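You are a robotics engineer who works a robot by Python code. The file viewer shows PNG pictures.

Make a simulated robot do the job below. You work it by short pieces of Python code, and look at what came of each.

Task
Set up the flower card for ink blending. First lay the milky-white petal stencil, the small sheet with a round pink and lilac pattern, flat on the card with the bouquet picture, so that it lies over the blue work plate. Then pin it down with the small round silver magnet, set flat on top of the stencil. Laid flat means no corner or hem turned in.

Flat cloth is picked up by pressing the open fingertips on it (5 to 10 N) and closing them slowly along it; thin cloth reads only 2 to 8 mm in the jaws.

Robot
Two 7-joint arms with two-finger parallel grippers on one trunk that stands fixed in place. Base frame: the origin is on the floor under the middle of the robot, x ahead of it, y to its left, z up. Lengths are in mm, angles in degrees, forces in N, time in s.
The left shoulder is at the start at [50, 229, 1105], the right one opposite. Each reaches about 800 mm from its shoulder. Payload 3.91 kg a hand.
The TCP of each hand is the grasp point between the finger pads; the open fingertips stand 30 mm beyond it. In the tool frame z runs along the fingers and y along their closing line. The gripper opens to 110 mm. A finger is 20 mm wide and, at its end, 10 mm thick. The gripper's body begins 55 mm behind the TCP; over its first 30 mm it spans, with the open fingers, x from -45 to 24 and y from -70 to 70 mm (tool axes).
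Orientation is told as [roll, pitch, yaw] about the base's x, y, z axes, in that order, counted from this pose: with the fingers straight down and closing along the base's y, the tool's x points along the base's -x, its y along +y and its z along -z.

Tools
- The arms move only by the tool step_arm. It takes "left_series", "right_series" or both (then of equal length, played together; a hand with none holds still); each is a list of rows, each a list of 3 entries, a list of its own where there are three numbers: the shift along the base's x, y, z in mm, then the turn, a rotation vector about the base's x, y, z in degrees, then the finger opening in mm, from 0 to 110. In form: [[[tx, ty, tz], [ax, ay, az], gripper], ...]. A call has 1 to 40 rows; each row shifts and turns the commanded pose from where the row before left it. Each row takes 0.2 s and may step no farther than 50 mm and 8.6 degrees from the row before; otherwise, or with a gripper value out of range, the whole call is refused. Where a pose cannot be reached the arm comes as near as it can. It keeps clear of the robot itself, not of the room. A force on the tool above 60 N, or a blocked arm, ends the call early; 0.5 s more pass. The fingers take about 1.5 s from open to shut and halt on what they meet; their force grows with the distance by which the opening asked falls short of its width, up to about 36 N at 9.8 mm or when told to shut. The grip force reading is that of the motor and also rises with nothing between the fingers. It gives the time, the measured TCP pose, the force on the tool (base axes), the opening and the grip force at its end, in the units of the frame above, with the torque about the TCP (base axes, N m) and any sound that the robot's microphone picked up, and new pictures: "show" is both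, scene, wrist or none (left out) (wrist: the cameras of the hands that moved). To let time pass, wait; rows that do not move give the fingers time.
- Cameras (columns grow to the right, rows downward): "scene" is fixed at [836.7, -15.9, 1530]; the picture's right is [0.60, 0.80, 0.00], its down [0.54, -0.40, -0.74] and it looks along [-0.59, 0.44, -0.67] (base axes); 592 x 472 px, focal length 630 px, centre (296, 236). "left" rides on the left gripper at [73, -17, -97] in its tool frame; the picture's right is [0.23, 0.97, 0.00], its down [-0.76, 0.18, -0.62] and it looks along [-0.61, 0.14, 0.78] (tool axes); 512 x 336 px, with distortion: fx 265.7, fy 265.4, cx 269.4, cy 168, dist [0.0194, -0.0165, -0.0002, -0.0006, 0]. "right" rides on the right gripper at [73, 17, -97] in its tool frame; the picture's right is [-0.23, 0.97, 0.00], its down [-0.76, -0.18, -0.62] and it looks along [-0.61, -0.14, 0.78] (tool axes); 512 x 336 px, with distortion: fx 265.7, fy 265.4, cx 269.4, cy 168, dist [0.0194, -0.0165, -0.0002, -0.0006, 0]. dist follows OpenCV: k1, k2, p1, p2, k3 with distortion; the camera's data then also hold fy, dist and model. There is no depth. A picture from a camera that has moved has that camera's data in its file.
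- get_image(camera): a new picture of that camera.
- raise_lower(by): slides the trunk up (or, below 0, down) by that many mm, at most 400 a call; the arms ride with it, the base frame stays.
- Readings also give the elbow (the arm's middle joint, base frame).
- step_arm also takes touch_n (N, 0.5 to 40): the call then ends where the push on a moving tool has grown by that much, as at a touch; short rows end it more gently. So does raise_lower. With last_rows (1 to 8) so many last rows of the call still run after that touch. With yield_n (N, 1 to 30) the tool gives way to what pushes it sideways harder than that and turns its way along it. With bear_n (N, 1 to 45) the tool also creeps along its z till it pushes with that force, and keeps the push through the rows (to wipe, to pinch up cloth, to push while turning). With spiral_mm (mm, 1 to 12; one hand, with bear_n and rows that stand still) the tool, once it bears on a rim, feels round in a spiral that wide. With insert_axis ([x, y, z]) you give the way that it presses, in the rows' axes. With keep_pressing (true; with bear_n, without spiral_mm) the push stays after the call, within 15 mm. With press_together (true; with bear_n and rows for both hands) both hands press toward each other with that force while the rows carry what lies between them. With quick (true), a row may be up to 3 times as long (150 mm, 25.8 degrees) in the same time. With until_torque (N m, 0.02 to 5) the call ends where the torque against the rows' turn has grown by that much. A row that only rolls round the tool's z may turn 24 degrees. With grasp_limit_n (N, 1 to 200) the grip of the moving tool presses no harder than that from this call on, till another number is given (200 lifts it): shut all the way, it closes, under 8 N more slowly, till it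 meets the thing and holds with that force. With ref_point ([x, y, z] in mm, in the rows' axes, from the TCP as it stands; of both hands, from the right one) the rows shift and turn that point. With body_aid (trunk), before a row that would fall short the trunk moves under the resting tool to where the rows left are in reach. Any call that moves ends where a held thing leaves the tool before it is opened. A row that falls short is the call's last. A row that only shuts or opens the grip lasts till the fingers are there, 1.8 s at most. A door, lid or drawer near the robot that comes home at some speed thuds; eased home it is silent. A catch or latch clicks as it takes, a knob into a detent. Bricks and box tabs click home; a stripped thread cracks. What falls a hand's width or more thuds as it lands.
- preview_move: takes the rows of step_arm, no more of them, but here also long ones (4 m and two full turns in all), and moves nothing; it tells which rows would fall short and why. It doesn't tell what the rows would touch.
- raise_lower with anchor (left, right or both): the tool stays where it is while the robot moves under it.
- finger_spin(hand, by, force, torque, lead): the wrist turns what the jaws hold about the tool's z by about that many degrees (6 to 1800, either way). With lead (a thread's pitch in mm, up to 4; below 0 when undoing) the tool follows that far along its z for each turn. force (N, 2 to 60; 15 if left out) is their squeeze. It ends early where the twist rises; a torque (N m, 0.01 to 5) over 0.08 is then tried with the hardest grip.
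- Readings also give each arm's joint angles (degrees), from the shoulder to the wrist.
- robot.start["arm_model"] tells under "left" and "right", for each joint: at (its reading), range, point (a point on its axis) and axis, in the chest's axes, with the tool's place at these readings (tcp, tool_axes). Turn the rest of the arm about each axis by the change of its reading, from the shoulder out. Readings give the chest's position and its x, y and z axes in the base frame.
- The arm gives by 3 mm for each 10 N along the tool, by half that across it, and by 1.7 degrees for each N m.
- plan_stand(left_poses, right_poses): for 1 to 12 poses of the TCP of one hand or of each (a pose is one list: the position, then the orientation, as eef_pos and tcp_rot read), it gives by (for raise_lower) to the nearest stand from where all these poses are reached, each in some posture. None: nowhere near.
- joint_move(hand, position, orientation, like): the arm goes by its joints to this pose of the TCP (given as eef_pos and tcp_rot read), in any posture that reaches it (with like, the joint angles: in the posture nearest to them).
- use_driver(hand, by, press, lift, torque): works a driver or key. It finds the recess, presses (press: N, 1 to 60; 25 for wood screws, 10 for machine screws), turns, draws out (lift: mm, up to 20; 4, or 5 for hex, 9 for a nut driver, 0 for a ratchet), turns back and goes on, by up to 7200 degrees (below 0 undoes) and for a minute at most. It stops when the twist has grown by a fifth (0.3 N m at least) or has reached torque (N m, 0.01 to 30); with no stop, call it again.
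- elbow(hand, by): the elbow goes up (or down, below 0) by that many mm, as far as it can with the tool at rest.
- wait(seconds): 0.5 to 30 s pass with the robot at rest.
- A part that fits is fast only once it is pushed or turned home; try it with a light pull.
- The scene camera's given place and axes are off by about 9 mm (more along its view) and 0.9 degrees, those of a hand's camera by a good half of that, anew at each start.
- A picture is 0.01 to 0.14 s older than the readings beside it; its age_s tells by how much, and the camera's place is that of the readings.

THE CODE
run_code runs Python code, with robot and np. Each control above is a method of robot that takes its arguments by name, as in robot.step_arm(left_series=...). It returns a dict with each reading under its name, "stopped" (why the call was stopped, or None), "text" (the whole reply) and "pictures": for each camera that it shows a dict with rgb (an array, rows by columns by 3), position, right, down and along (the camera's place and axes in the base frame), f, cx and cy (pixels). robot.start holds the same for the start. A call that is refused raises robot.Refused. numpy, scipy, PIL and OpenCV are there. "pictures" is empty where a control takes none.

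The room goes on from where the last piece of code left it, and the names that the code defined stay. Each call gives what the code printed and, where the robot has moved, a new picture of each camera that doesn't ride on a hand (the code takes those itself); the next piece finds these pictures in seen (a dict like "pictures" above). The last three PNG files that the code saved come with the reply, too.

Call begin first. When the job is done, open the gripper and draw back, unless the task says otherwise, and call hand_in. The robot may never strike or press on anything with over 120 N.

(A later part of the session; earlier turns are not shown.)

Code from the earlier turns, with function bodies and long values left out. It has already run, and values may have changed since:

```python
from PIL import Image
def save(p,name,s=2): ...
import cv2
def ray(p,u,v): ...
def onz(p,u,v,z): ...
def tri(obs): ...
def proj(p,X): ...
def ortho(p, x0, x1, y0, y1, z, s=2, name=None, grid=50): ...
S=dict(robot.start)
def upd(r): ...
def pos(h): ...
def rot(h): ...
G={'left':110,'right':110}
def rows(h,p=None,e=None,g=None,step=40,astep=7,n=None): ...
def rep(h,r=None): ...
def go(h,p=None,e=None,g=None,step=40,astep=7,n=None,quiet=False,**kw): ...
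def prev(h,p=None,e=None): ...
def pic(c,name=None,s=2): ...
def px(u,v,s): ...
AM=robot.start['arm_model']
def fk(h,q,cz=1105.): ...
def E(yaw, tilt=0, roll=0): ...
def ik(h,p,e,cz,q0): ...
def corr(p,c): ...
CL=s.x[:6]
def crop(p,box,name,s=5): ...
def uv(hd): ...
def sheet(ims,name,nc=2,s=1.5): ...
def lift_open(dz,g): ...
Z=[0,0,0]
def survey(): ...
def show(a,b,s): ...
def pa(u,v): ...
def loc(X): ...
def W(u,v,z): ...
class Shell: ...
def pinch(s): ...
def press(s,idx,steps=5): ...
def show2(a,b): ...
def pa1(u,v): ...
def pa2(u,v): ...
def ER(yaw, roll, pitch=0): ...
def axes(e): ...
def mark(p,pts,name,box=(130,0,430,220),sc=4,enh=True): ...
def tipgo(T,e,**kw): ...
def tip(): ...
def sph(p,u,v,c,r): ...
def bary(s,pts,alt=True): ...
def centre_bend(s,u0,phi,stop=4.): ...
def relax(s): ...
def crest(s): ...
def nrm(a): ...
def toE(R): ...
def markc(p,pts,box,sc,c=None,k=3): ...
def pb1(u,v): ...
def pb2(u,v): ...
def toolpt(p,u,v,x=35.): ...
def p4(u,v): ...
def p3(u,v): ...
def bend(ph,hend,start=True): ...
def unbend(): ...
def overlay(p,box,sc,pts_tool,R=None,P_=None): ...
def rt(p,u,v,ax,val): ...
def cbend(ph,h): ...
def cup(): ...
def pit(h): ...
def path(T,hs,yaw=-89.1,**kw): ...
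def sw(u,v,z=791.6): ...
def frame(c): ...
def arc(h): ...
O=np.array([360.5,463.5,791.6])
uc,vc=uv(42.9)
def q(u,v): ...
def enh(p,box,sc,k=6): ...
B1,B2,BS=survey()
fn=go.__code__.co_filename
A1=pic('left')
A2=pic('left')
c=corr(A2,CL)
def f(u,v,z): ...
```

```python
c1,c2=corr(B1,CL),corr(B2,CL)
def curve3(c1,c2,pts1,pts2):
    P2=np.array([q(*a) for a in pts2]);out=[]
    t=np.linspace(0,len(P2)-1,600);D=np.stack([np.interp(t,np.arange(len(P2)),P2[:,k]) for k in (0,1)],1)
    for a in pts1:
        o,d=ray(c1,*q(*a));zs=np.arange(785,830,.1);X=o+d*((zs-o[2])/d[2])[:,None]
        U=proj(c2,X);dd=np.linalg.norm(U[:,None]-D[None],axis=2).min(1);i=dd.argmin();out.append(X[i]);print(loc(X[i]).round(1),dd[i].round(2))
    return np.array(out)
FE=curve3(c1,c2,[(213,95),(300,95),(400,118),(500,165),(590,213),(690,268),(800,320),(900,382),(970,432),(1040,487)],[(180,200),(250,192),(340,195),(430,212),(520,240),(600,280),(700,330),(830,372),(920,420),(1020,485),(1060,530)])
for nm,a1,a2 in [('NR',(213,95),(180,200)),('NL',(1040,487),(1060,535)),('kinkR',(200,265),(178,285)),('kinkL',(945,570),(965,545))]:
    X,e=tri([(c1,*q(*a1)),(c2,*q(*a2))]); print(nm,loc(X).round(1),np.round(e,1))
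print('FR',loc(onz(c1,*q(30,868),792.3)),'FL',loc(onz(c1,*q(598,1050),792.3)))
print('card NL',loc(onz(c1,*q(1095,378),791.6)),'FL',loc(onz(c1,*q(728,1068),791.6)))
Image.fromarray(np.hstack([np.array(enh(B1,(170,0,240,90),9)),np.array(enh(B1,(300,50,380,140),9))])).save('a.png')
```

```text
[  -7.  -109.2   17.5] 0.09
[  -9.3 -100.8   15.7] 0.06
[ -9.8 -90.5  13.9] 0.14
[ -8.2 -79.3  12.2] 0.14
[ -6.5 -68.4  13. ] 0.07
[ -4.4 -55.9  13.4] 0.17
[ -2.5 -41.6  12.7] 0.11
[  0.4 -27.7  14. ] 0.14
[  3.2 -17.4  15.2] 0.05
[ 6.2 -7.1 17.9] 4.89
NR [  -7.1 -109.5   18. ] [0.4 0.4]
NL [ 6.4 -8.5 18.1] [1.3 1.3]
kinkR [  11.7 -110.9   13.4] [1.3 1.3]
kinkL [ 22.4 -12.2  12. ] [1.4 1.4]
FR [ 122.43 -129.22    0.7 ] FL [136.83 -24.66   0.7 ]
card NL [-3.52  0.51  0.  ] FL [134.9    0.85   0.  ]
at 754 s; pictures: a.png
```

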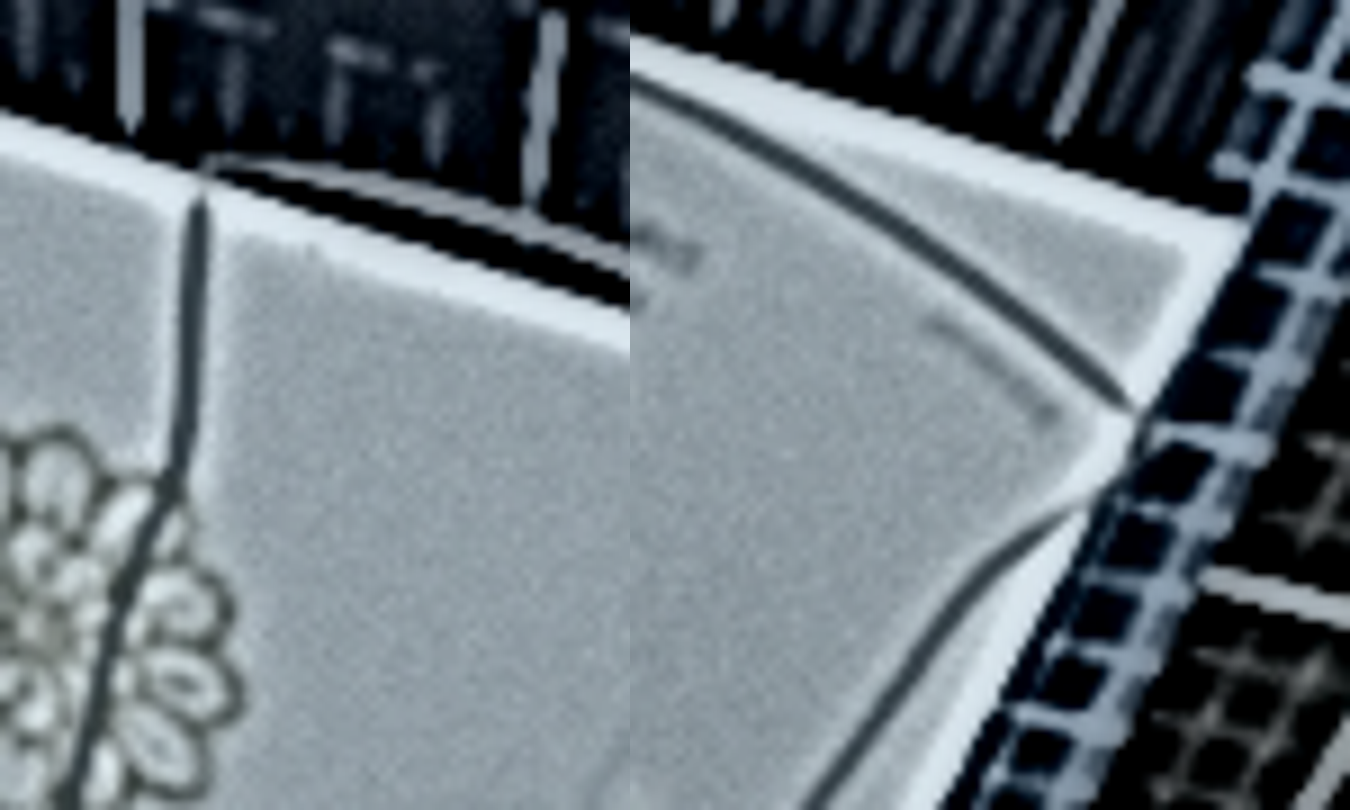

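```python
from scipy.optimize import least_squares
def hp(p):
    g=p['rgb'].astype(np.float32).mean(2);return g
def patch(p,X,r=11,s=3):
    t=(np.arange(2*r*s)+.5)/s-r;A,B=np.meshgrid(t,t,indexing='ij')
    Pts=X+A.reshape(-1,1)*uc+B.reshape(-1,1)*vc
    U=proj(p,Pts).reshape(len(t),len(t),2).astype(np.float32)
    im=cv2.remap(hp(p),U[...,0],U[...,1],cv2.INTER_CUBIC)
    im=cv2.GaussianBlur(im,(0,0),1.2*s*.5);return im-cv2.GaussianBlur(im,(0,0),3*s)
FEAT=[(-22,-20,790.5),(-22,-45,790.5),(-22,-70,790.5),(-22,-95,790.5),(-22,-120,790.5),(30,-62,791.6),(45,-60,791.6),(62,-80,791.6),(80,-45,791.6),(85,-72,791.6),(105,-58,791.6),(30,-138,791.6),(-2,0,791.3)]
def register(ref,p,feat=FEAT,verbose=True):
    c=np.zeros(6)
    for it in range(3):
        pc=corr(p,c);Xs=[];Us=[]
        for f_ in feat:
            X=W(*f_);a=patch(ref,X,9);b=patch(pc,X,15)
            m=cv2.matchTemplate(b,a,cv2.TM_CCOEFF_NORMED);_,mx,_,(j,i)=cv2.minMaxLoc(m)
            if mx<.6 or min(i,j)<1 or max(i,j)>=m.shape[0]-1: continue
            di=.5*(m[i-1,j]-m[i+1,j])/(m[i-1,j]-2*m[i,j]+m[i+1,j]);dj=.5*(m[i,j-1]-m[i,j+1])/(m[i,j-1]-2*m[i,j]+m[i,j+1])
            d=((i+di-18)*uc+(j+dj-18)*vc)/3;Xs.append(X);Us.append(proj(pc,X+d)[0])
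        Xs=np.array(Xs);Us=np.array(Us)
        s=least_squares(lambda c:np.r_[(proj(corr(p,c),Xs)-Us).ravel(),c[:3]*.15,c[3:]*.3],c,loss='soft_l1',f_scale=.4);c=s.x
    if verbose: print('reg',len(Xs),c.round(2),np.abs(s.fun[:-6]).mean().round(2))
    return corr(p,c)
c1=corr(B1,CL);c2=register(c1,corr(B2,CL))
FE=curve3(c1,c2,[(213,95),(300,95),(400,118),(500,165),(590,213),(690,268),(800,320),(900,382),(970,432)],[(180,200),(250,192),(340,195),(430,212),(520,240),(600,280),(700,330),(830,372),(920,420),(1020,485),(1060,530)])
for nm,a1,a2 in [('NR',(213,95),(180,200)),('NL',(1040,487),(1060,535)),('kinkR',(200,265),(178,285)),('kinkL',(945,570),(965,545)),('cardNL',(1095,378),(1178,372)),('vase',(490,385),(521,320))]:
    X,e=tri([(c1,*q(*a1)),(c2,*q(*a2))]); print(nm,loc(X).round(1),np.round(e,1))
```

```text
reg 12 [ 0.02 -0.07 -1.41 -0.4   0.27 -0.  ] 0.24
[  -7.1 -109.1   18.1] 0.07
[  -9.4 -100.7   16.3] 0.05
[ -9.9 -90.5  14.4] 0.07
[ -8.2 -79.2  12.5] 0.13
[ -6.6 -68.4  13.2] 0.02
[ -4.5 -55.9  13.8] 0.05
[ -2.5 -41.6  12.8] 0.11
[  0.4 -27.6  13.9] 0.06
[  3.2 -17.3  15.1] 0.13
NR [  -7.2 -109.3   18.4] [0.3 0.3]
NL [ 6.1 -8.  18.7] [0.6 0.6]
kinkR [  11.4 -110.5   14.1] [1.1 1.1]
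kinkL [ 21.9 -11.8  12.8] [0.7 0.7]
cardNL [-3.4  0.2 -0.2] [0.4 0.4]
vase [ 20.4 -74.4  -0.5] [0. 0.]
at 754 s; pictures: none, as the robot has not moved
```

```python
def view(yaw,tilt,T,z):
    # look at the sheet's middle from a heading yaw
    p=T*[1,1,0]+[0,0,z]
    r=robot.preview_move(left_series=rows('left',p,E(yaw,tilt)))
    if 'every row' not in r['text']: print(yaw,r['text'][:200]);return None
    go('left',p,E(yaw,tilt),g=110,step=14,astep=6,quiet=True);upd(robot.wait(seconds=.8))
    return pic('left')
def multi():
    M=W(55,-64,0);out=[]
    for yaw,tilt,back,z in [(43,0,35,878),(43,28,62,866),(-12,25,50,872),(98,25,50,872)]:
        if yaw==98: go('left',W(20,-64,885),E(43,10),step=14,astep=6,quiet=True)
        out.append(view(yaw,tilt,M-back*uv(yaw)[0],z))
    go('left',W(-10,-64,885),E(43,10),step=14,astep=6,quiet=True)
    return out
MV=multi()
sheet([np.array(enh(p,(130,0,430,230),2,5)) for p in MV if p is not None],'a.png',2,1)
```

```text
at 770 s; pictures: scene, a.png
```

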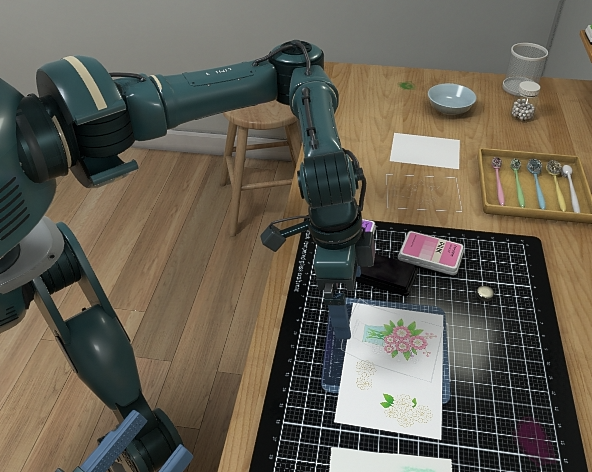

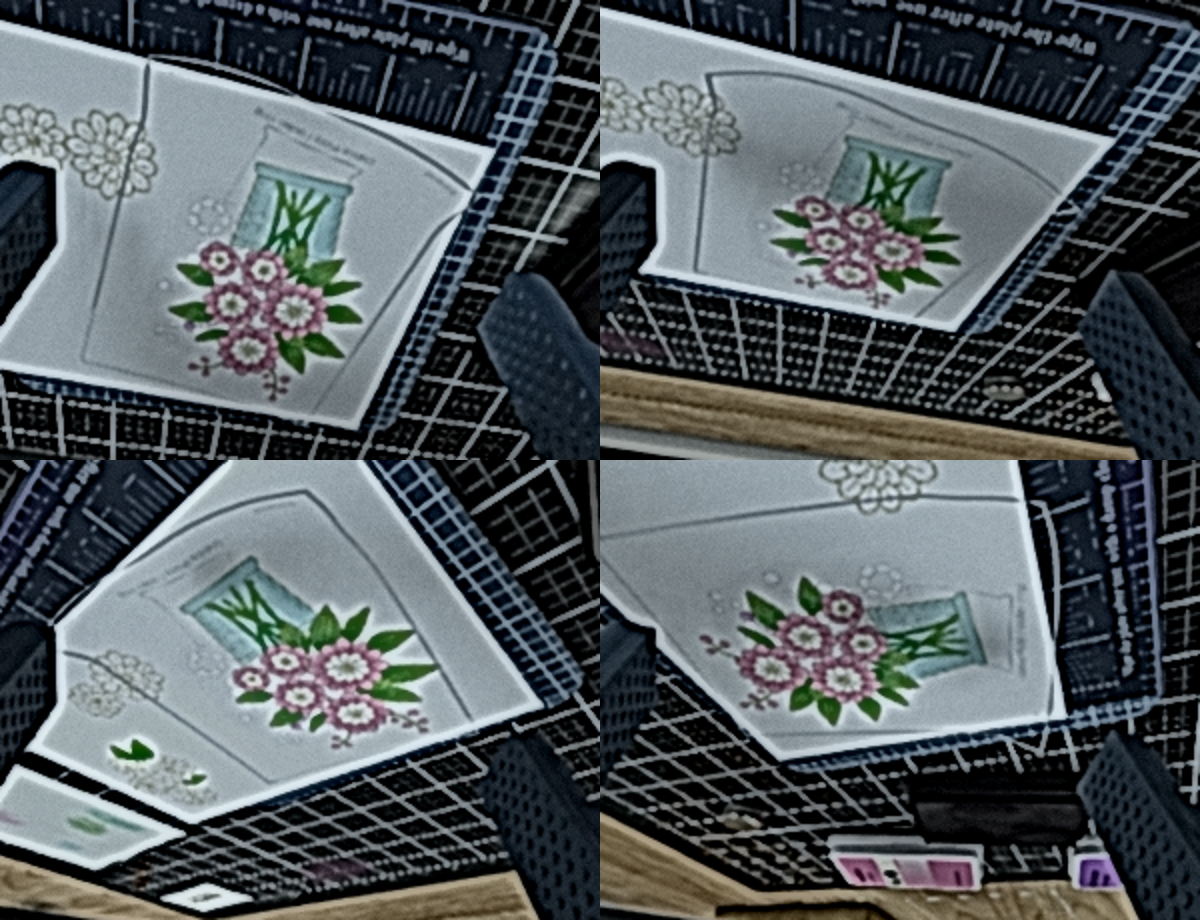

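```python
from scipy.ndimage import map_coordinates
def ridge(p):
    g=p['rgb'].astype(np.float32).mean(2);s=cv2.GaussianBlur(g,(0,0),.9)
    med=cv2.medianBlur(g.astype(np.uint8),9).astype(np.float32);med=cv2.GaussianBlur(med,(0,0),1)
    d=s-med;r=np.where(med>150,-d/8,np.where(med<110,d/40,0))
    return np.clip(r,-.5,1.2)
def regall(V):
    c0=corr(V[0],CL);return [c0]+[register(c0,corr(p,CL),verbose=False) for p in V[1:] if p is not None]
def edge3(Cs,A,B,n=13,lat=7,zr=(-3,24),ends=(.03,.97)):
    # dynamic programme along the edge from A to B (card uv)
    Rs=[ridge(p) for p in Cs];A=np.array(A,float);B=np.array(B,float);d=(B-A)/np.linalg.norm(B-A);nn=np.array([-d[1],d[0]])
    ls=np.arange(-lat,lat+.1,.5);zs=np.arange(zr[0],zr[1],.5);L,Zz=np.meshgrid(ls,zs,indexing='ij');N=(n-1)*4+1;sc=[];ts=np.linspace(*ends,N)
    for t in ts:
        p2=A+(B-A)*t+L.reshape(-1,1)*nn;X=O+p2[:,:1]*uc+p2[:,1:]*vc+Zz.reshape(-1,1)*[0,0,1];s=0
        for p,R in zip(Cs,Rs):
            U=proj(p,X);s=s+map_coordinates(R,[U[:,1],U[:,0]],order=1,cval=0)
        sc.append(s.reshape(L.shape))
    acc=sc[0];bk=[];mv=[(i,j) for i in (-1,0,1) for j in range(-3,4)]
    for s in sc[1:]:
        pad=np.pad(acc,3,constant_values=-1e9);st=np.stack([pad[3-i:3-i+L.shape[0],3-j:3-j+L.shape[1]]-.25*abs(i)-.06*j*j for i,j in mv])
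        bk.append(st.argmax(0));acc=st.max(0)+s
    i,j=np.unravel_index(acc.argmax(),acc.shape);path=[(i,j)]
    for b in bk[::-1]:
        di,dj=mv[b[i,j]];i,j=i-di,j-dj;path.append((i,j))
    path=path[::-1];return np.array([[*(A+(B-A)*t+ls[i]*nn),zs[j]] for t,(i,j) in zip(ts,path)])
def outline(Cs,NL,NR,FR,FL,name='a.png'):
    Es={k:edge3(Cs,*ab) for k,ab in dict(front=(NL,NR),right=(NR,FR),left=(NL,FL),far=(FL,FR)).items()}
    for k,e in Es.items(): print(k,e[0,:2].round(0),e[-1,:2].round(0),'z',e[::4,2].tolist())
    pts=[O+a[0]*uc+a[1]*vc+[0,0,a[2]] for e in Es.values() for a in e[::4]]
    sheet([markc(p,pts,(130,0,430,230),2,None,2) for p in Cs],name,2,1);return Es
Cs=regall(MV)
Es=outline(Cs,(6,-8),(-7,-110),(123,-129),(137,-24))
```

```text
front [  4. -11.] [  -8. -107.] z [18.5, 15.5, 13.5, 12.5, 11.5, 11.5, 10.5, 11.5, 10.5, 10.5, 11.0, 12.5, 14.5]
right [  -3. -109.] [ 119. -128.] z [15.5, 11.0, 8.0, 7.0, 6.0, 5.5, 5.0, 4.0, 4.0, 3.0, 3.0, 3.0, 2.0]
left [10. -6.] [133. -22.] z [17.0, 11.5, 8.5, 7.0, 5.5, 5.0, 5.0, 4.5, 4.0, 4.0, 3.5, 3.0, 3.5]
far [144. -28.] [ 130. -127.] z [3.5, 4.5, 6.0, 8.5, 8.5, 10.0, 12.0, 14.5, 15.5, 16.5, 17.5, 18.5, 20.5]
at 770 s; pictures: a.png
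```

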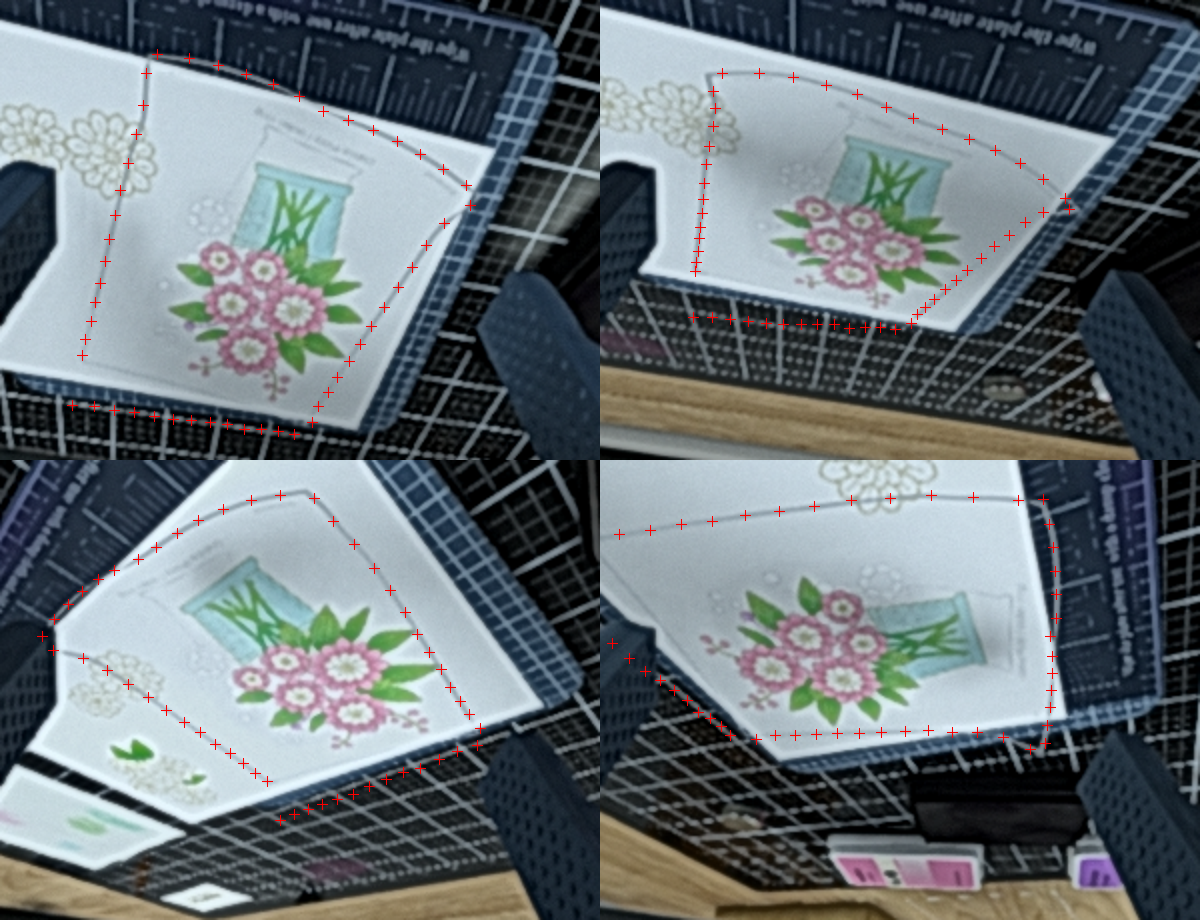

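```python
print(AM['left']['range']); print(S['left_joint angles'],S['right_joint angles'],[k for k in S.keys()])
hs=42.9-7.5; ds=uv(hs)[0]
Fm=W(-3,-59,791.6+11)
for p_ in (35,42,50):
    e=ER(hs-90,90-p_);P_=Fm+12*ds-30*axes(e)[:,2]
    print('L',p_,[np.round(x,0) for x in ik('left',P_,e,1055,[90,80,-90,130,60,-60,0])])
    prev('left',P_+[0,0,40],e)
for hd,pt in [(90,40),(100,45),(125,45),(70,40)]:
    e=E(hd,90-pt);P_=W(85,-100,792)-30*axes(e)[:,2]
    print('R',hd,pt,[np.round(x,0) for x in ik('right',P_,e,1055,S['right_joint angles'])])
    print(robot.plan_stand(right_poses=[[list(map(float,P_)),list(map(float,e))]])['text'][:160])
```

```text
[[-66.0, 170.0], [-23.0, 147.0], [-147.0, 147.0], [2.0, 144.0], [-164.0, 164.0], [-115.0, 115.0], [-172.0, 172.0]]
[90.7, 82.3, -87.5, 115.3, 81.8, -90.5, 75.6] [49.9, 10.1, -43.5, 65.1, 140.7, -71.7, 88.3] ['stopped', 'text', 't', 'left_eef_pos', 'left_tcp_rot', 'left_force', 'left_ft_torque', 'left_width', 'left_finger_force', 'left_joint angles', 'left_elbow', 'right_eef_pos', 'right_tcp_rot', 'right_force', 'right_ft_torque', 'right_width', 'right_finger_force', 'right_joint angles', 'right_elbow', 'trunk travel left (down, up)', 'chest position', 'chest axes', 'pictures', 'arm_model', "right joints allow a turn about the tool's z of", "left joints allow a turn about the tool's z of", 'left hand out of reach, approached as far as the arm can', 'stopped in row 19 (left hand)', 'left_mean force', 'right_mean force', 'stopped in row 11 (left hand)', 'stopped in row 12 (left hand)', 'left_still pressing with', 'stopped in row 3 (left hand)', 'stops so far', 'stopped in row 10 (left hand)', 'stopped in row 7 (left hand)', 'stopped in row 36 (left hand)', 'stopped in row 29 (left hand)', 'stopped in row 28 (left hand)', 'stopped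 in row 35 (left hand)', 'stopped in row 27 (left hand)']
L 35 [array([ 20.,  86., -50., 137.,   8., -79.,  13.]), np.float64(0.0), array([  75.,  537., 1024.])]
every row is in reach
L 42 [array([ 25.,  87., -49., 135.,  21., -76.,   8.]), np.float64(0.0), array([  74.,  538., 1034.])]
every row is in reach
L 50 [array([ 31.,  88., -49., 133.,  35., -75.,   1.]), np.float64(0.0), array([  74.,  538., 1039.])]
every row is in reach
R 90 40 [array([ 72., -23., -90.,  46.,  98., -32., -33.]), np.float64(102.0), array([314., -90., 971.])]
Traceback (most recent call last):
  File "code108", line 11, in <module>
    print(robot.plan_stand(right_poses=[[list(map(float,P_)),list(map(float,e))]])['text'][:160])
          ~~~~~~~~~~~~~~~~^^^^^^^^^^^^^^^^^^^^^^^^^^^^^^^^^^^^^^^^^^^^^^^^^^^^^^^^
Refused: a pose must be a list of 6 entries
at 770 s; pictures: scene
```

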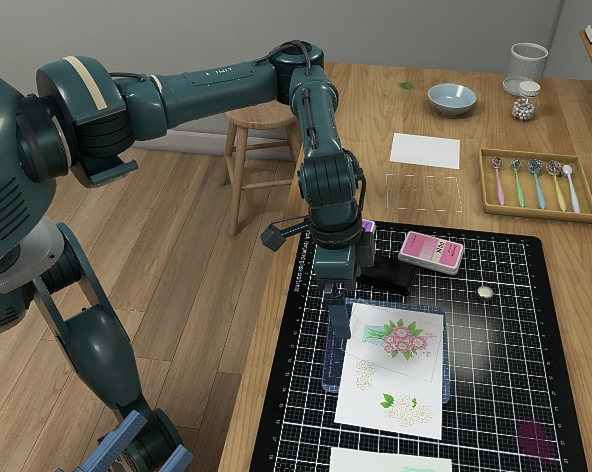

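```python
print(S['trunk travel left (down, up)'],S['chest position'])
def best(h,P_,e,cz):
    rg=np.array(AM[h]['range']);rs=np.random.RandomState(0);o=[]
    for q0 in [S[h+'_joint angles']]+[rg[:,0]+(rg[:,1]-rg[:,0])*rs.uniform(.2,.8,7) for _ in range(4)]:
        o.append(ik(h,P_,e,cz,np.array(q0)))
    return min(o,key=lambda a:a[1])
for cz in (1055,1000):
  for T in [(50,-105),(85,-105)]:
    for hd,pt in [(60,32),(75,32),(60,42)]:
        e=E(hd,90-pt);P_=W(*T,800)-30*axes(e)[:,2]
        b_=best('right',P_,e,cz);print(cz,T,hd,pt,b_[0].round(0),round(b_[1],1))
```

```text
[-275.0, 228.0] [0.3, 0.2, 1054.0]
1055 (50, -105) 60 32 [ 66. -23. -90.  57.  33. -31.  40.] 53.2
1055 (50, -105) 75 32 [ 68. -23. -90.  51.  68. -24.   1.] 47.9
1055 (50, -105) 60 42 [ 71. -23. -90.  58.  47. -38.  32.] 69.8
1055 (85, -105) 60 32 [ 67. -23. -90.  54.  37. -28.  37.] 81.1
1055 (85, -105) 75 32 [ 69. -23. -90.  49.  73. -22.  -4.] 77.8
1055 (85, -105) 60 42 [ 71. -23. -90.  55.  50. -35.  29.] 97.1
1000 (50, -105) 60 32 [ 75. -23. -90.  60.  40. -34.  41.] 49.5
1000 (50, -105) 75 32 [ 76. -23. -90.  53.  73. -27.   4.] 42.7
1000 (50, -105) 60 42 [ 79. -23. -90.  60.  55. -41.  34.] 67.1
1000 (85, -105) 60 32 [ 75. -23. -90.  57.  44. -31.  38.] 76.6
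1000 (85, -105) 75 32 [ 77. -23. -90.  51.  77. -25.  -0.] 72.2
1000 (85, -105) 60 42 [ 79. -23. -90.  57.  57. -37.  30.] 93.7
at 770 s; pictures: none, as the robot has not moved
```

```python
fe=Es['front'];print(fe[18:31:3].round(1))
hs=42.9-7.3; ds=uv(hs)[0]; PT=40
eG=ER(hs-90,90-PT);Rg=axes(eG);print(Rg.round(2))
Fm=W(fe[24,0],fe[24,1],791.6+fe[24,2])
wg=16
def lowpad(T,**kw): return tipgo(T+wg/2*Rg[:,1],eG,**kw)   # T: tip edge of the lower pad
go('left',W(-20,-60,890),ER(hs-90,20),g=wg,step=12,astep=6,quiet=True)
lowpad(Fm*[1,1,0]-8*ds+[0,0,825],step=8,astep=4);upd(robot.wait(seconds=1.5))
G0=pic('left')
lowpad(Fm*[1,1,0]-8*ds+[0,0,804],step=3,touch_n=3)
r=upd(robot.step_arm(left_series=[[[0,0,-.3],Z,wg]]*32,touch_n=2));rep('left')
LP=tip()-wg/2*axes(S['left_tcp_rot'])[:,1];print('lower pad edge',loc(LP))
G1=pic('left')
pts=[W(a[0],a[1],791.6+a[2]) for a in fe[::4]]
Image.fromarray(np.hstack([markc(p,pts,(180,0,380,200),4,CL) for p in (G0,G1)])).save('a.png')
```

```text
[[ -2.9 -46.5  11.5]
 [ -3.7 -52.5  11.5]
 [ -4.  -58.6  10.5]
 [ -5.7 -64.4  11.5]
 [ -7.  -70.4  11. ]]
[[-0.58  0.52  0.62]
 [ 0.81  0.37  0.45]
 [ 0.    0.77 -0.64]]
left t 776.7 pos [376.5, 401.7, 850.3] rot [50.0, -0.2, -54.6] F [-0.1, 0.2, -0.3] T [-0.06, 0.01, 0.0] w 15.7 ff 0.0 stop None
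left t 779.9 pos [375.4, 404.9, 828.3] rot [49.9, 0.1, -54.5] F [-0.3, -0.6, 0.3] T [0.04, 0.01, 0.02] w 15.7 ff 0.0 stop None
left t 785.2 pos [375.5, 404.5, 822.4] rot [49.9, 0.1, -54.5] F [1.0, 0.2, 0.2] T [0.03, -0.01, -0.04] w 15.5 ff 0.2 stop stopped in row 24 (left hand): the force on the tool changed by as much as was asked; the commanded pose now lies on the row's line, as far along as the tool got
lower pad edge [-11.52 -55.68   5.36]
at 785 s; pictures: scene, a.png
```

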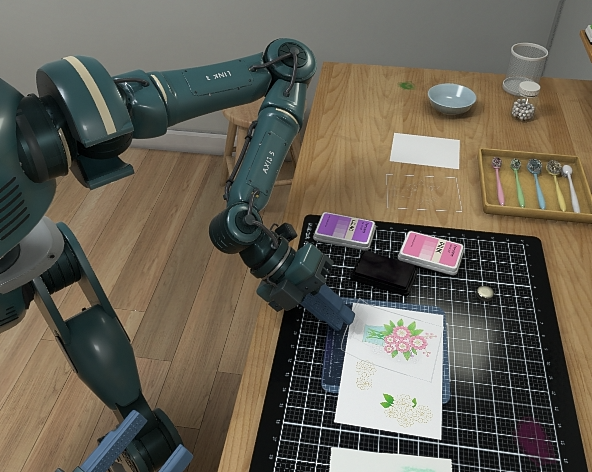

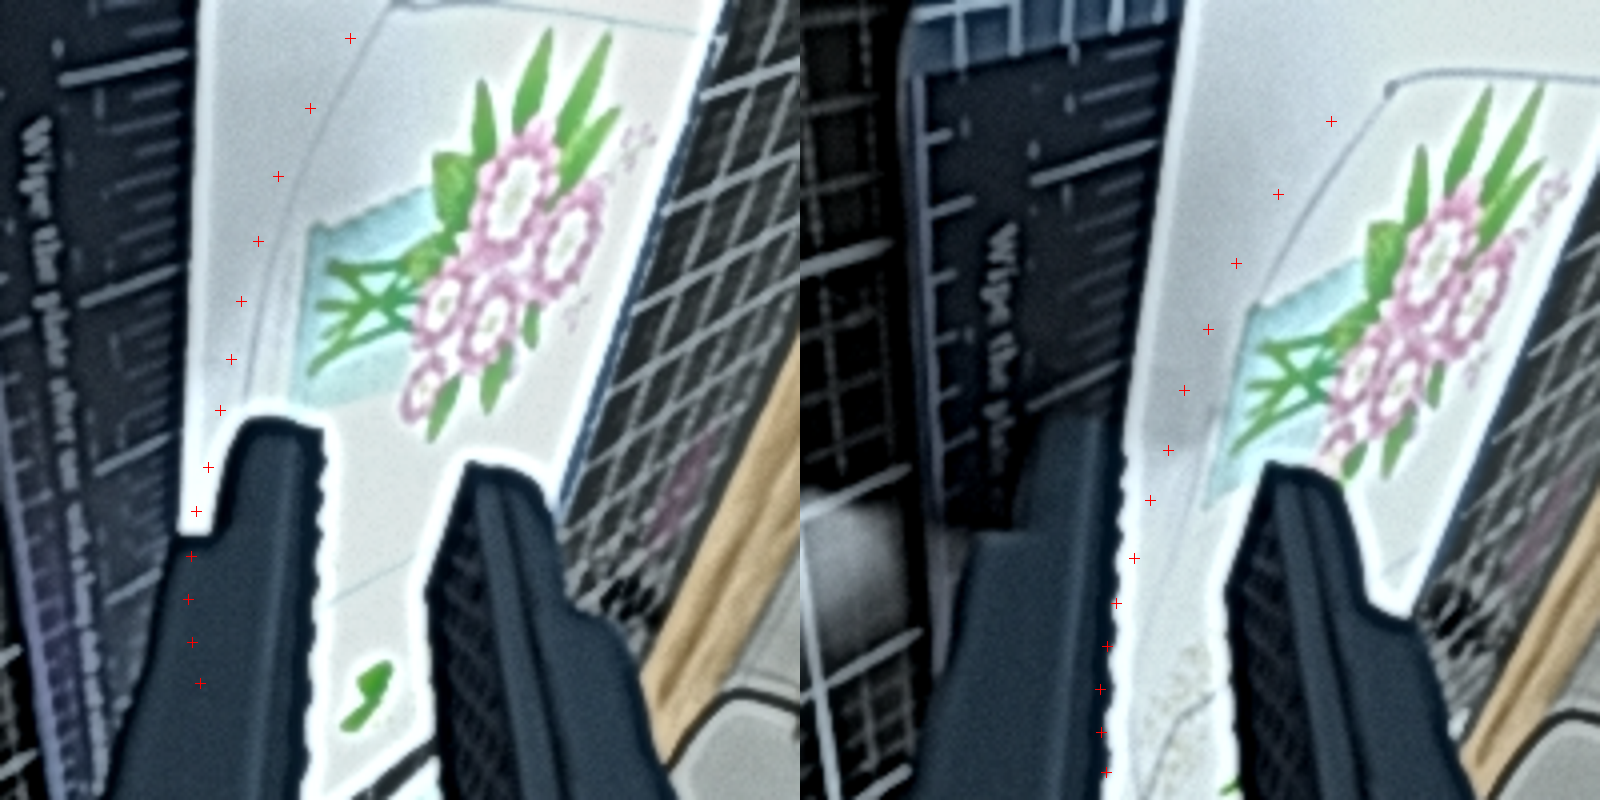

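```python
FE2=[(-22,-20,790.5),(-22,-5,790.5),(-24,-38,790.5),(25,-55,791.6),(30,-68,791.6),(45,-60,791.6),(62,-80,791.6),(80,-45,791.6),(85,-72,791.6),(62,-40,791.6),(105,-58,791.6)]
g0=register(Cs[0],corr(G0,CL),FE2);g1=register(Cs[0],corr(G1,CL),FE2)
cardedge=[W(-3.4,v_,791.6) for v_ in range(0,-80,-10)]
Image.fromarray(np.hstack([markc(p,pts+cardedge,(180,0,380,200),4) for p in (g0,g1)])).save('a.png')
# pad edge in the reference frame
def inref(g,raw,X):
    c=corr(raw,CL);M=np.array([c['right'],c['down'],c['along']]);M2=np.array([g['right'],g['down'],g['along']])
    return np.array(g['position'])+M2.T@(M@(X-np.array(c['position'])))
print(loc(inref(g1,G1,LP)),loc(Fm))
```

```text
reg 9 [-2.21 -2.02 -3.41 -0.49  0.18  0.2 ] 0.14
reg 9 [-0.15 -1.55 -6.49 -0.18 -1.22  0.69] 1.05
[-16.8  -50.62   5.3 ] [ -3.97 -58.56  10.5 ]
at 785 s; pictures: a.png
```

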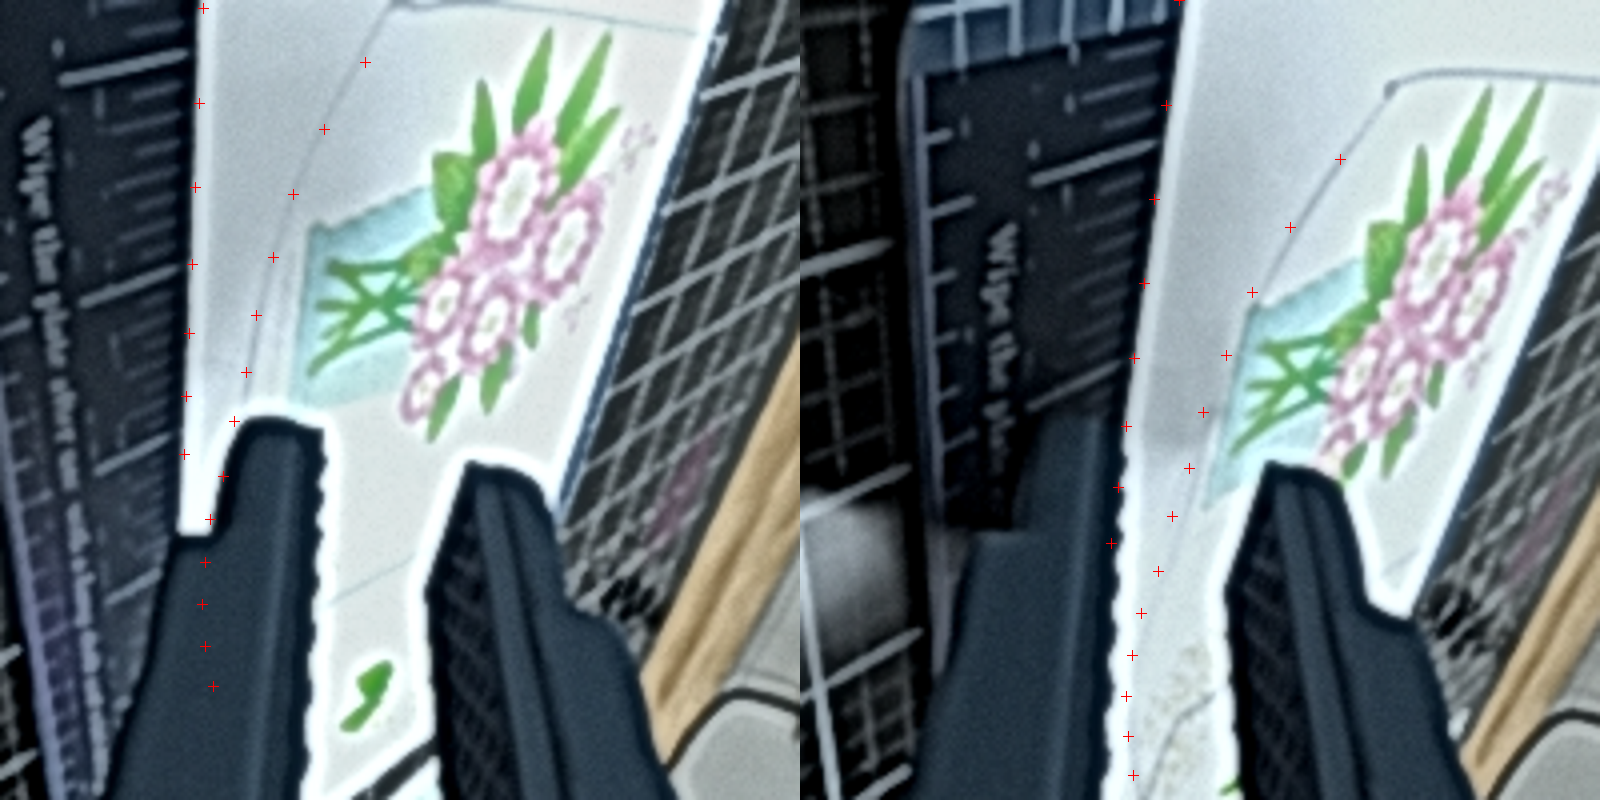

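```python
vs_=uv(hs)[1]
def rel(d,n,g=None,rv=(0,0,0),**kw):
    if g is not None: G['left']=g
    r=upd(robot.step_arm(left_series=[[list(map(float,np.array(d)/n)),list(map(float,np.array(rv)/n)),G['left']]]*n,**kw));rep('left');return r
rel(np.array([0,0,1.2]),3)
rel(-4*vs_+13*ds,12,touch_n=2.5);G2=pic('left');print(loc(tip()-wg/2*axes(S['left_tcp_rot'])[:,1]))
rel(6*ds,8,touch_n=2.5);G3=pic('left');print(loc(tip()-wg/2*axes(S['left_tcp_rot'])[:,1]))
Image.fromarray(np.hstack([np.array(enh(p,(220,20,350,200),6,5)) for p in (G2,G3)])).save('a.png')
```

```text
left t 785.9 pos [375.8, 404.0, 823.4] rot [49.9, 0.1, -54.5] F [0.2, -0.3, -0.4] T [0.0, 0.01, -0.01] w 16.0 ff 0.0 stop None
left t 788.6 pos [389.0, 408.3, 825.0] rot [49.9, 0.1, -54.5] F [-0.3, 0.2, 0.4] T [-0.02, 0.01, 0.03] w 16.0 ff 0.1 stop None
[  0.95 -62.08   7.96]
left t 790.4 pos [394.2, 411.5, 824.4] rot [49.9, 0.1, -54.5] F [-0.3, 1.0, -0.4] T [-0.02, 0.0, -0.01] w 16.0 ff 0.0 stop None
[  6.94 -63.28   7.36]
at 790 s; pictures: scene, a.png
```

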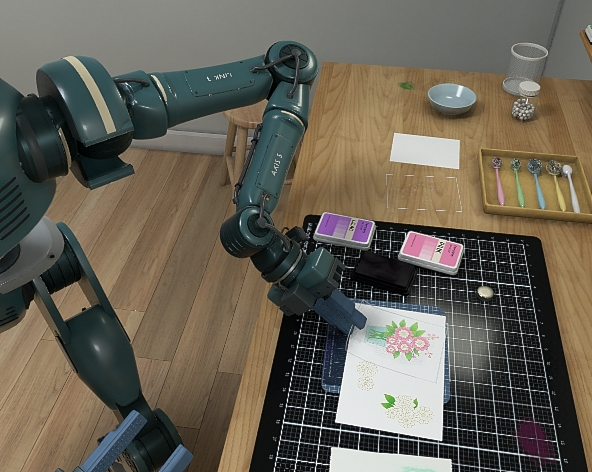

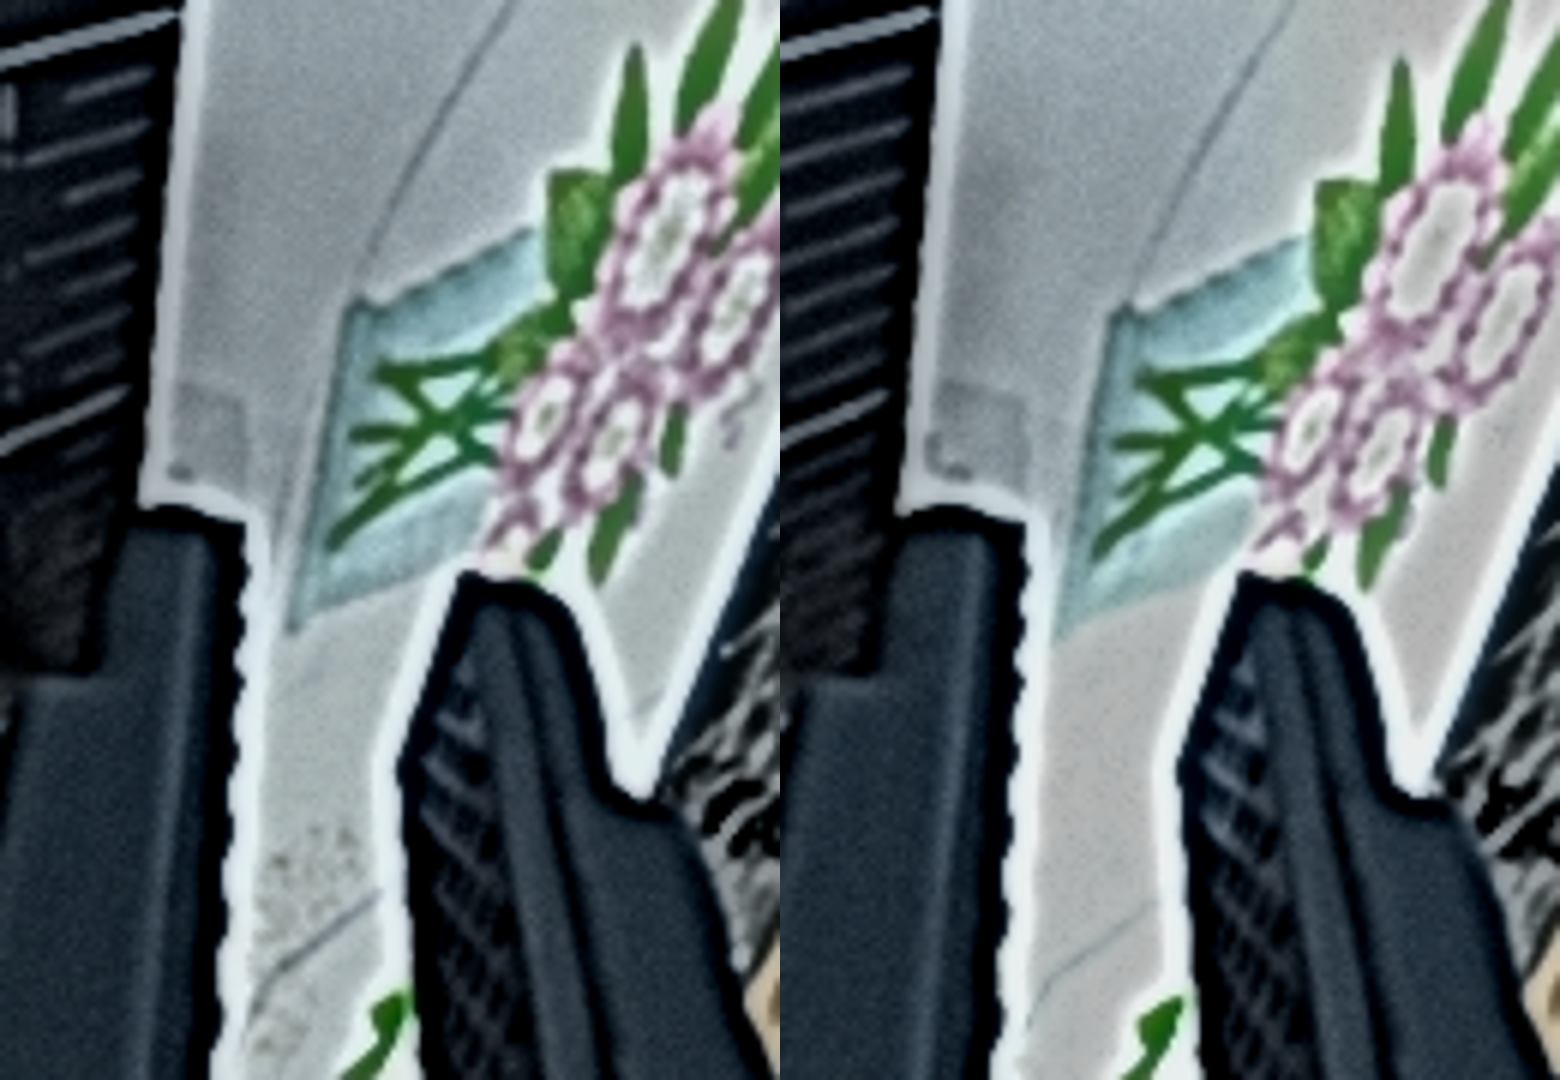

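```python
rel(np.array([0,0,1.6]),3)
rel(1.5*ds,3)
r=upd(robot.step_arm(left_series=[[Z,Z,w] for w in (13,10,7,4,0,0,0,0,0,0)],grasp_limit_n=20));G['left']=0;rep('left')
G2=pic('left')
rel(np.array([0,0,25.])+3*ds,12)
G3=pic('left');s1=pic('scene')
Image.fromarray(np.hstack([np.array(enh(p,(200,0,400,200),3,5)) for p in (G2,G3)]+[np.array(enh(s1,(320,280,460,400),5,3))])).save('a.png')
```

```text
left t 791.1 pos [393.3, 412.0, 826.1] rot [49.9, 0.1, -54.5] F [0.5, 0.2, -0.8] T [-0.01, 0.0, -0.01] w 16.0 ff 0.1 stop None
left t 791.8 pos [395.2, 413.1, 825.2] rot [49.9, 0.1, -54.5] F [0.0, -0.1, -0.3] T [-0.02, 0.02, -0.02] w 16.0 ff 0.1 stop None
left t 794.4 pos [395.3, 413.1, 825.3] rot [49.9, 0.1, -54.5] F [-0.2, -0.1, 0.4] T [-0.01, 0.01, -0.03] w 1.2 ff 22.1 stop None
left t 797.1 pos [396.2, 413.3, 850.2] rot [49.9, 0.1, -54.5] F [1.6, 0.3, -0.1] T [-0.01, 0.02, 0.02] w 1.2 ff 21.2 stop None
at 797 s; pictures: scene, a.png
```

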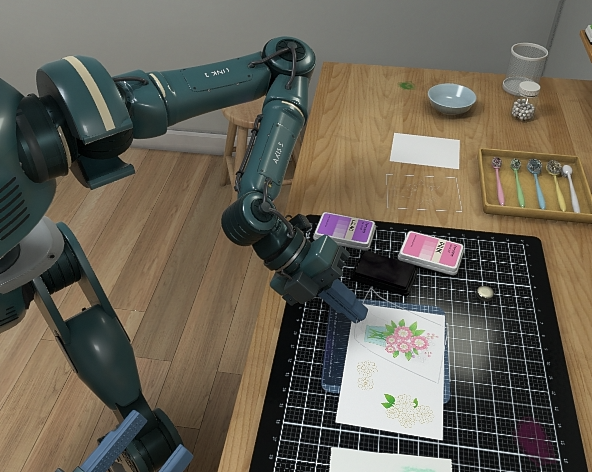

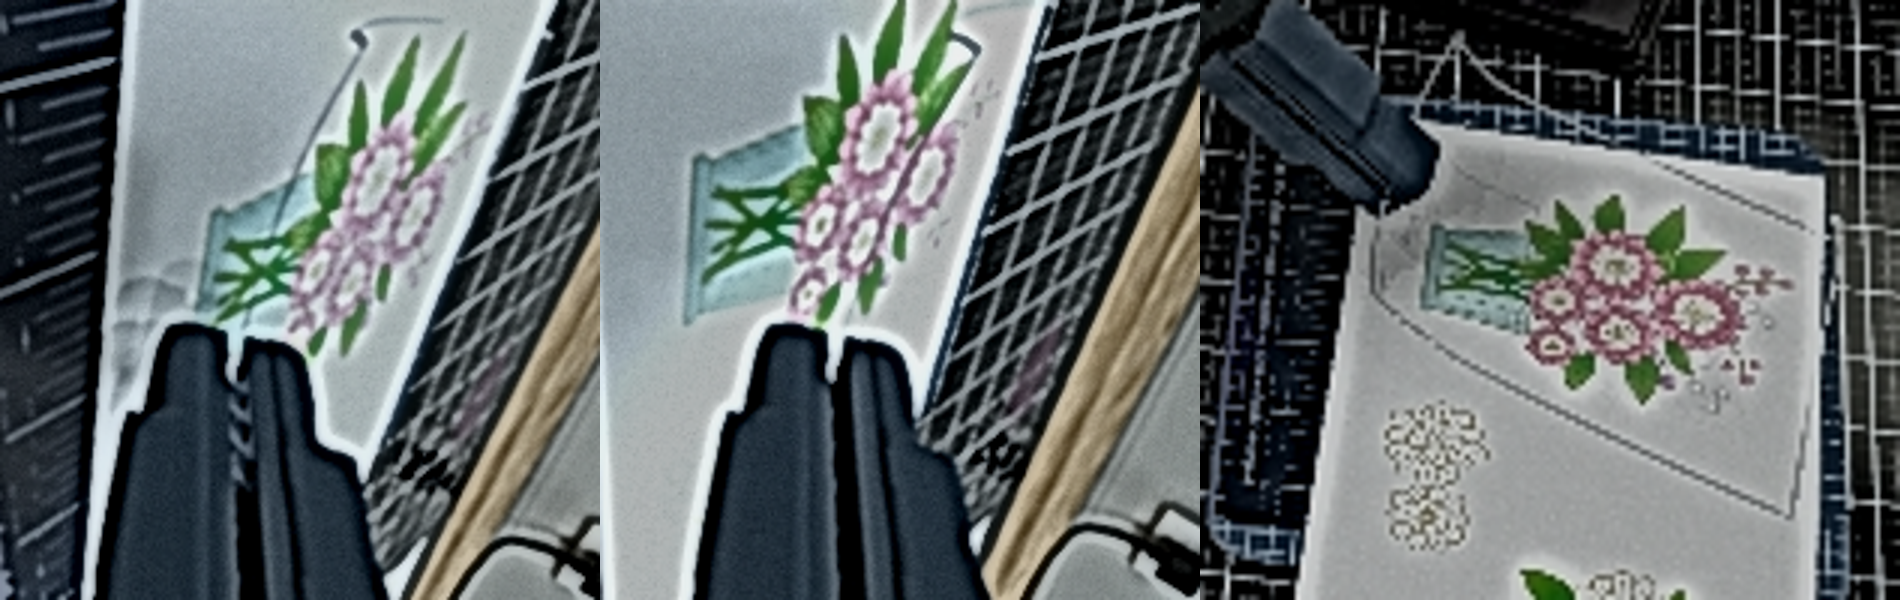

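```python
T=tip()
tipgo(T+10*ds+[0,0,60],ER(hs-90,48),step=5,astep=2,quiet=True)
tipgo(T+30*ds+[0,0,150],ER(hs-90,20),step=7,astep=2.5,quiet=True)
go('left',[450,450,1015],ER(hs-90,0),step=7,astep=2.5,quiet=True)
go('left',[490,480,1015],ER(30,0),step=8,astep=4,quiet=True)
go('left',[530,510,1005],ER(116,0),step=8,astep=4)
upd(robot.wait(seconds=1));H0=pic('left');H0s=pic('scene');print(S['left_joint angles'])
Image.fromarray(np.hstack([np.array(enh(H0,(200,0,400,200),4,4)),np.array(enh(H0s,(392,200,592,400),4,2))])).save('a.png')
```

```text
left t 815.4 pos [528.8, 508.5, 1004.9] rot [-0.4, -0.1, 115.9] F [-0.2, -0.6, 0.2] T [0.03, 0.03, -0.01] w 1.2 ff 21.5 stop None
[97.1, 52.9, -71.0, 49.8, 76.5, -111.3, 110.9]
at 816 s; pictures: scene, a.png
```

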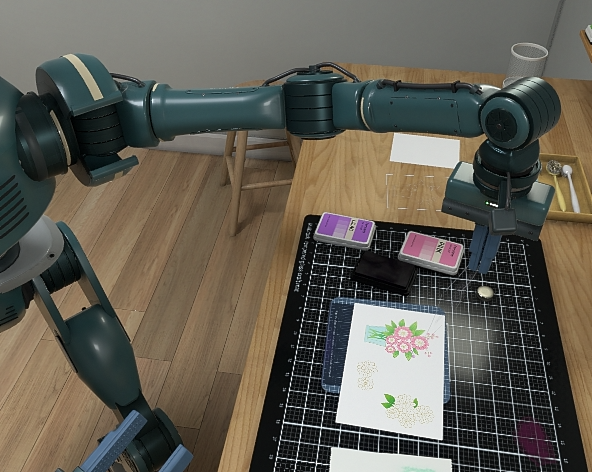

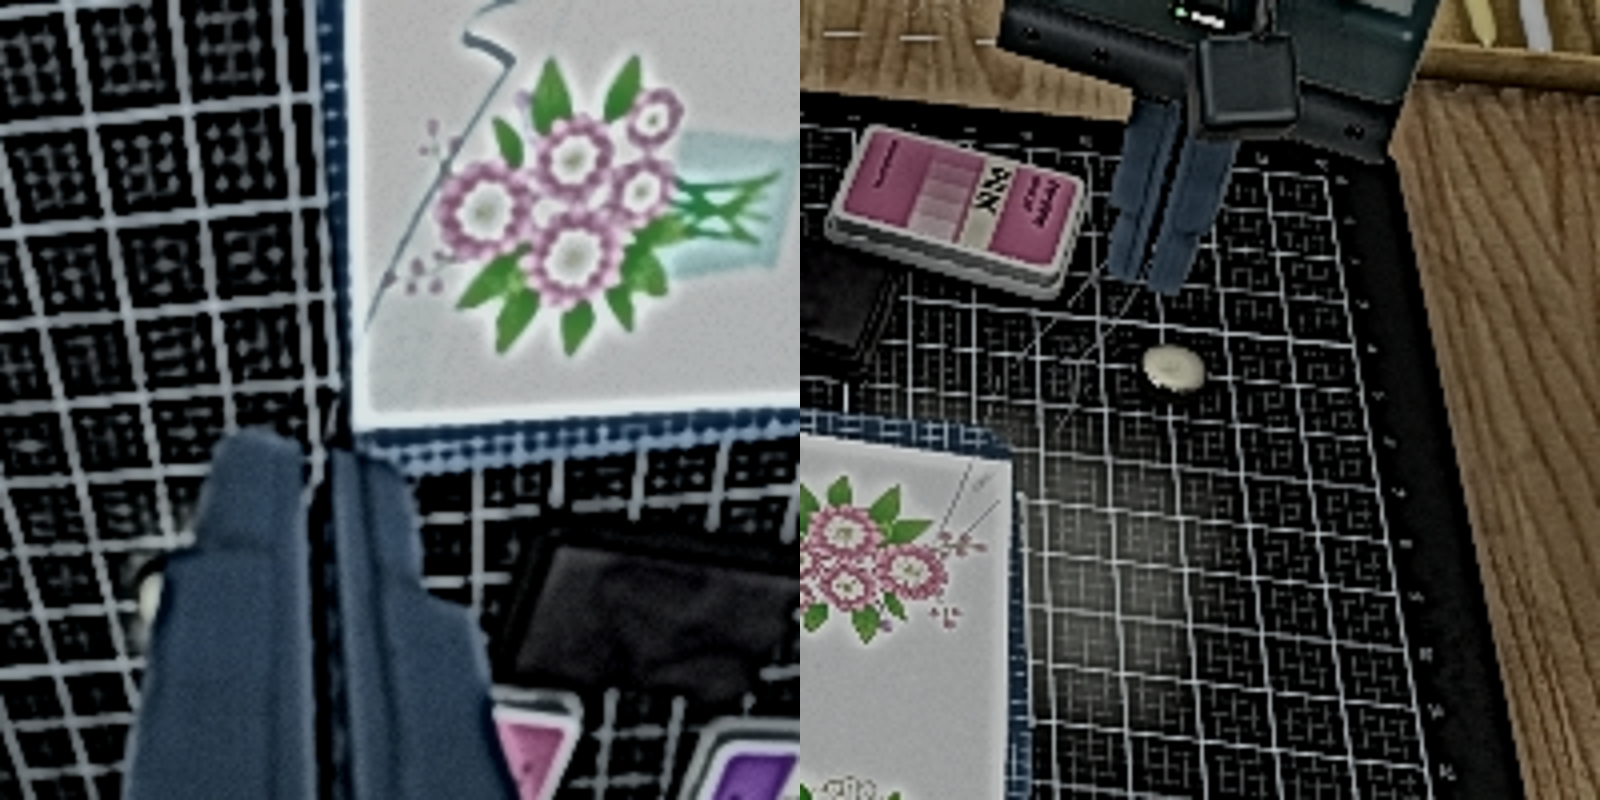

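```python
def p4(u,v): x,y=px(u,v,4);return x+200,y
for x_ in (48,53): print([toolpt(H0,*p4(*a),x=x_).round(1).tolist() for a in [(512,62),(465,38),(485,15),(520,0)]])
print([toolpt(H0,*p4(*a),x=x_).round(1).tolist() for a,x_ in [((330,420),10),((370,320),20),((430,200),35)]])
crop(H0s,(400,240,520,360),'b.png',9)
save(H0,'a.png',2)
```

```text
[[48.0, 16.8, 61.4], [48.0, 12.2, 72.6], [48.0, 21.0, 112.6], [48.0, 36.8, 166.7]]
[[53.0, 6.4, 12.4], [53.0, 3.3, 19.9], [53.0, 9.2, 46.9], [53.0, 19.8, 83.4]]
[[10.0, 3.0, 31.9], [20.0, 5.6, 40.7], [35.0, 8.3, 40.4]]
at 816 s; pictures: b.png, a.png
```

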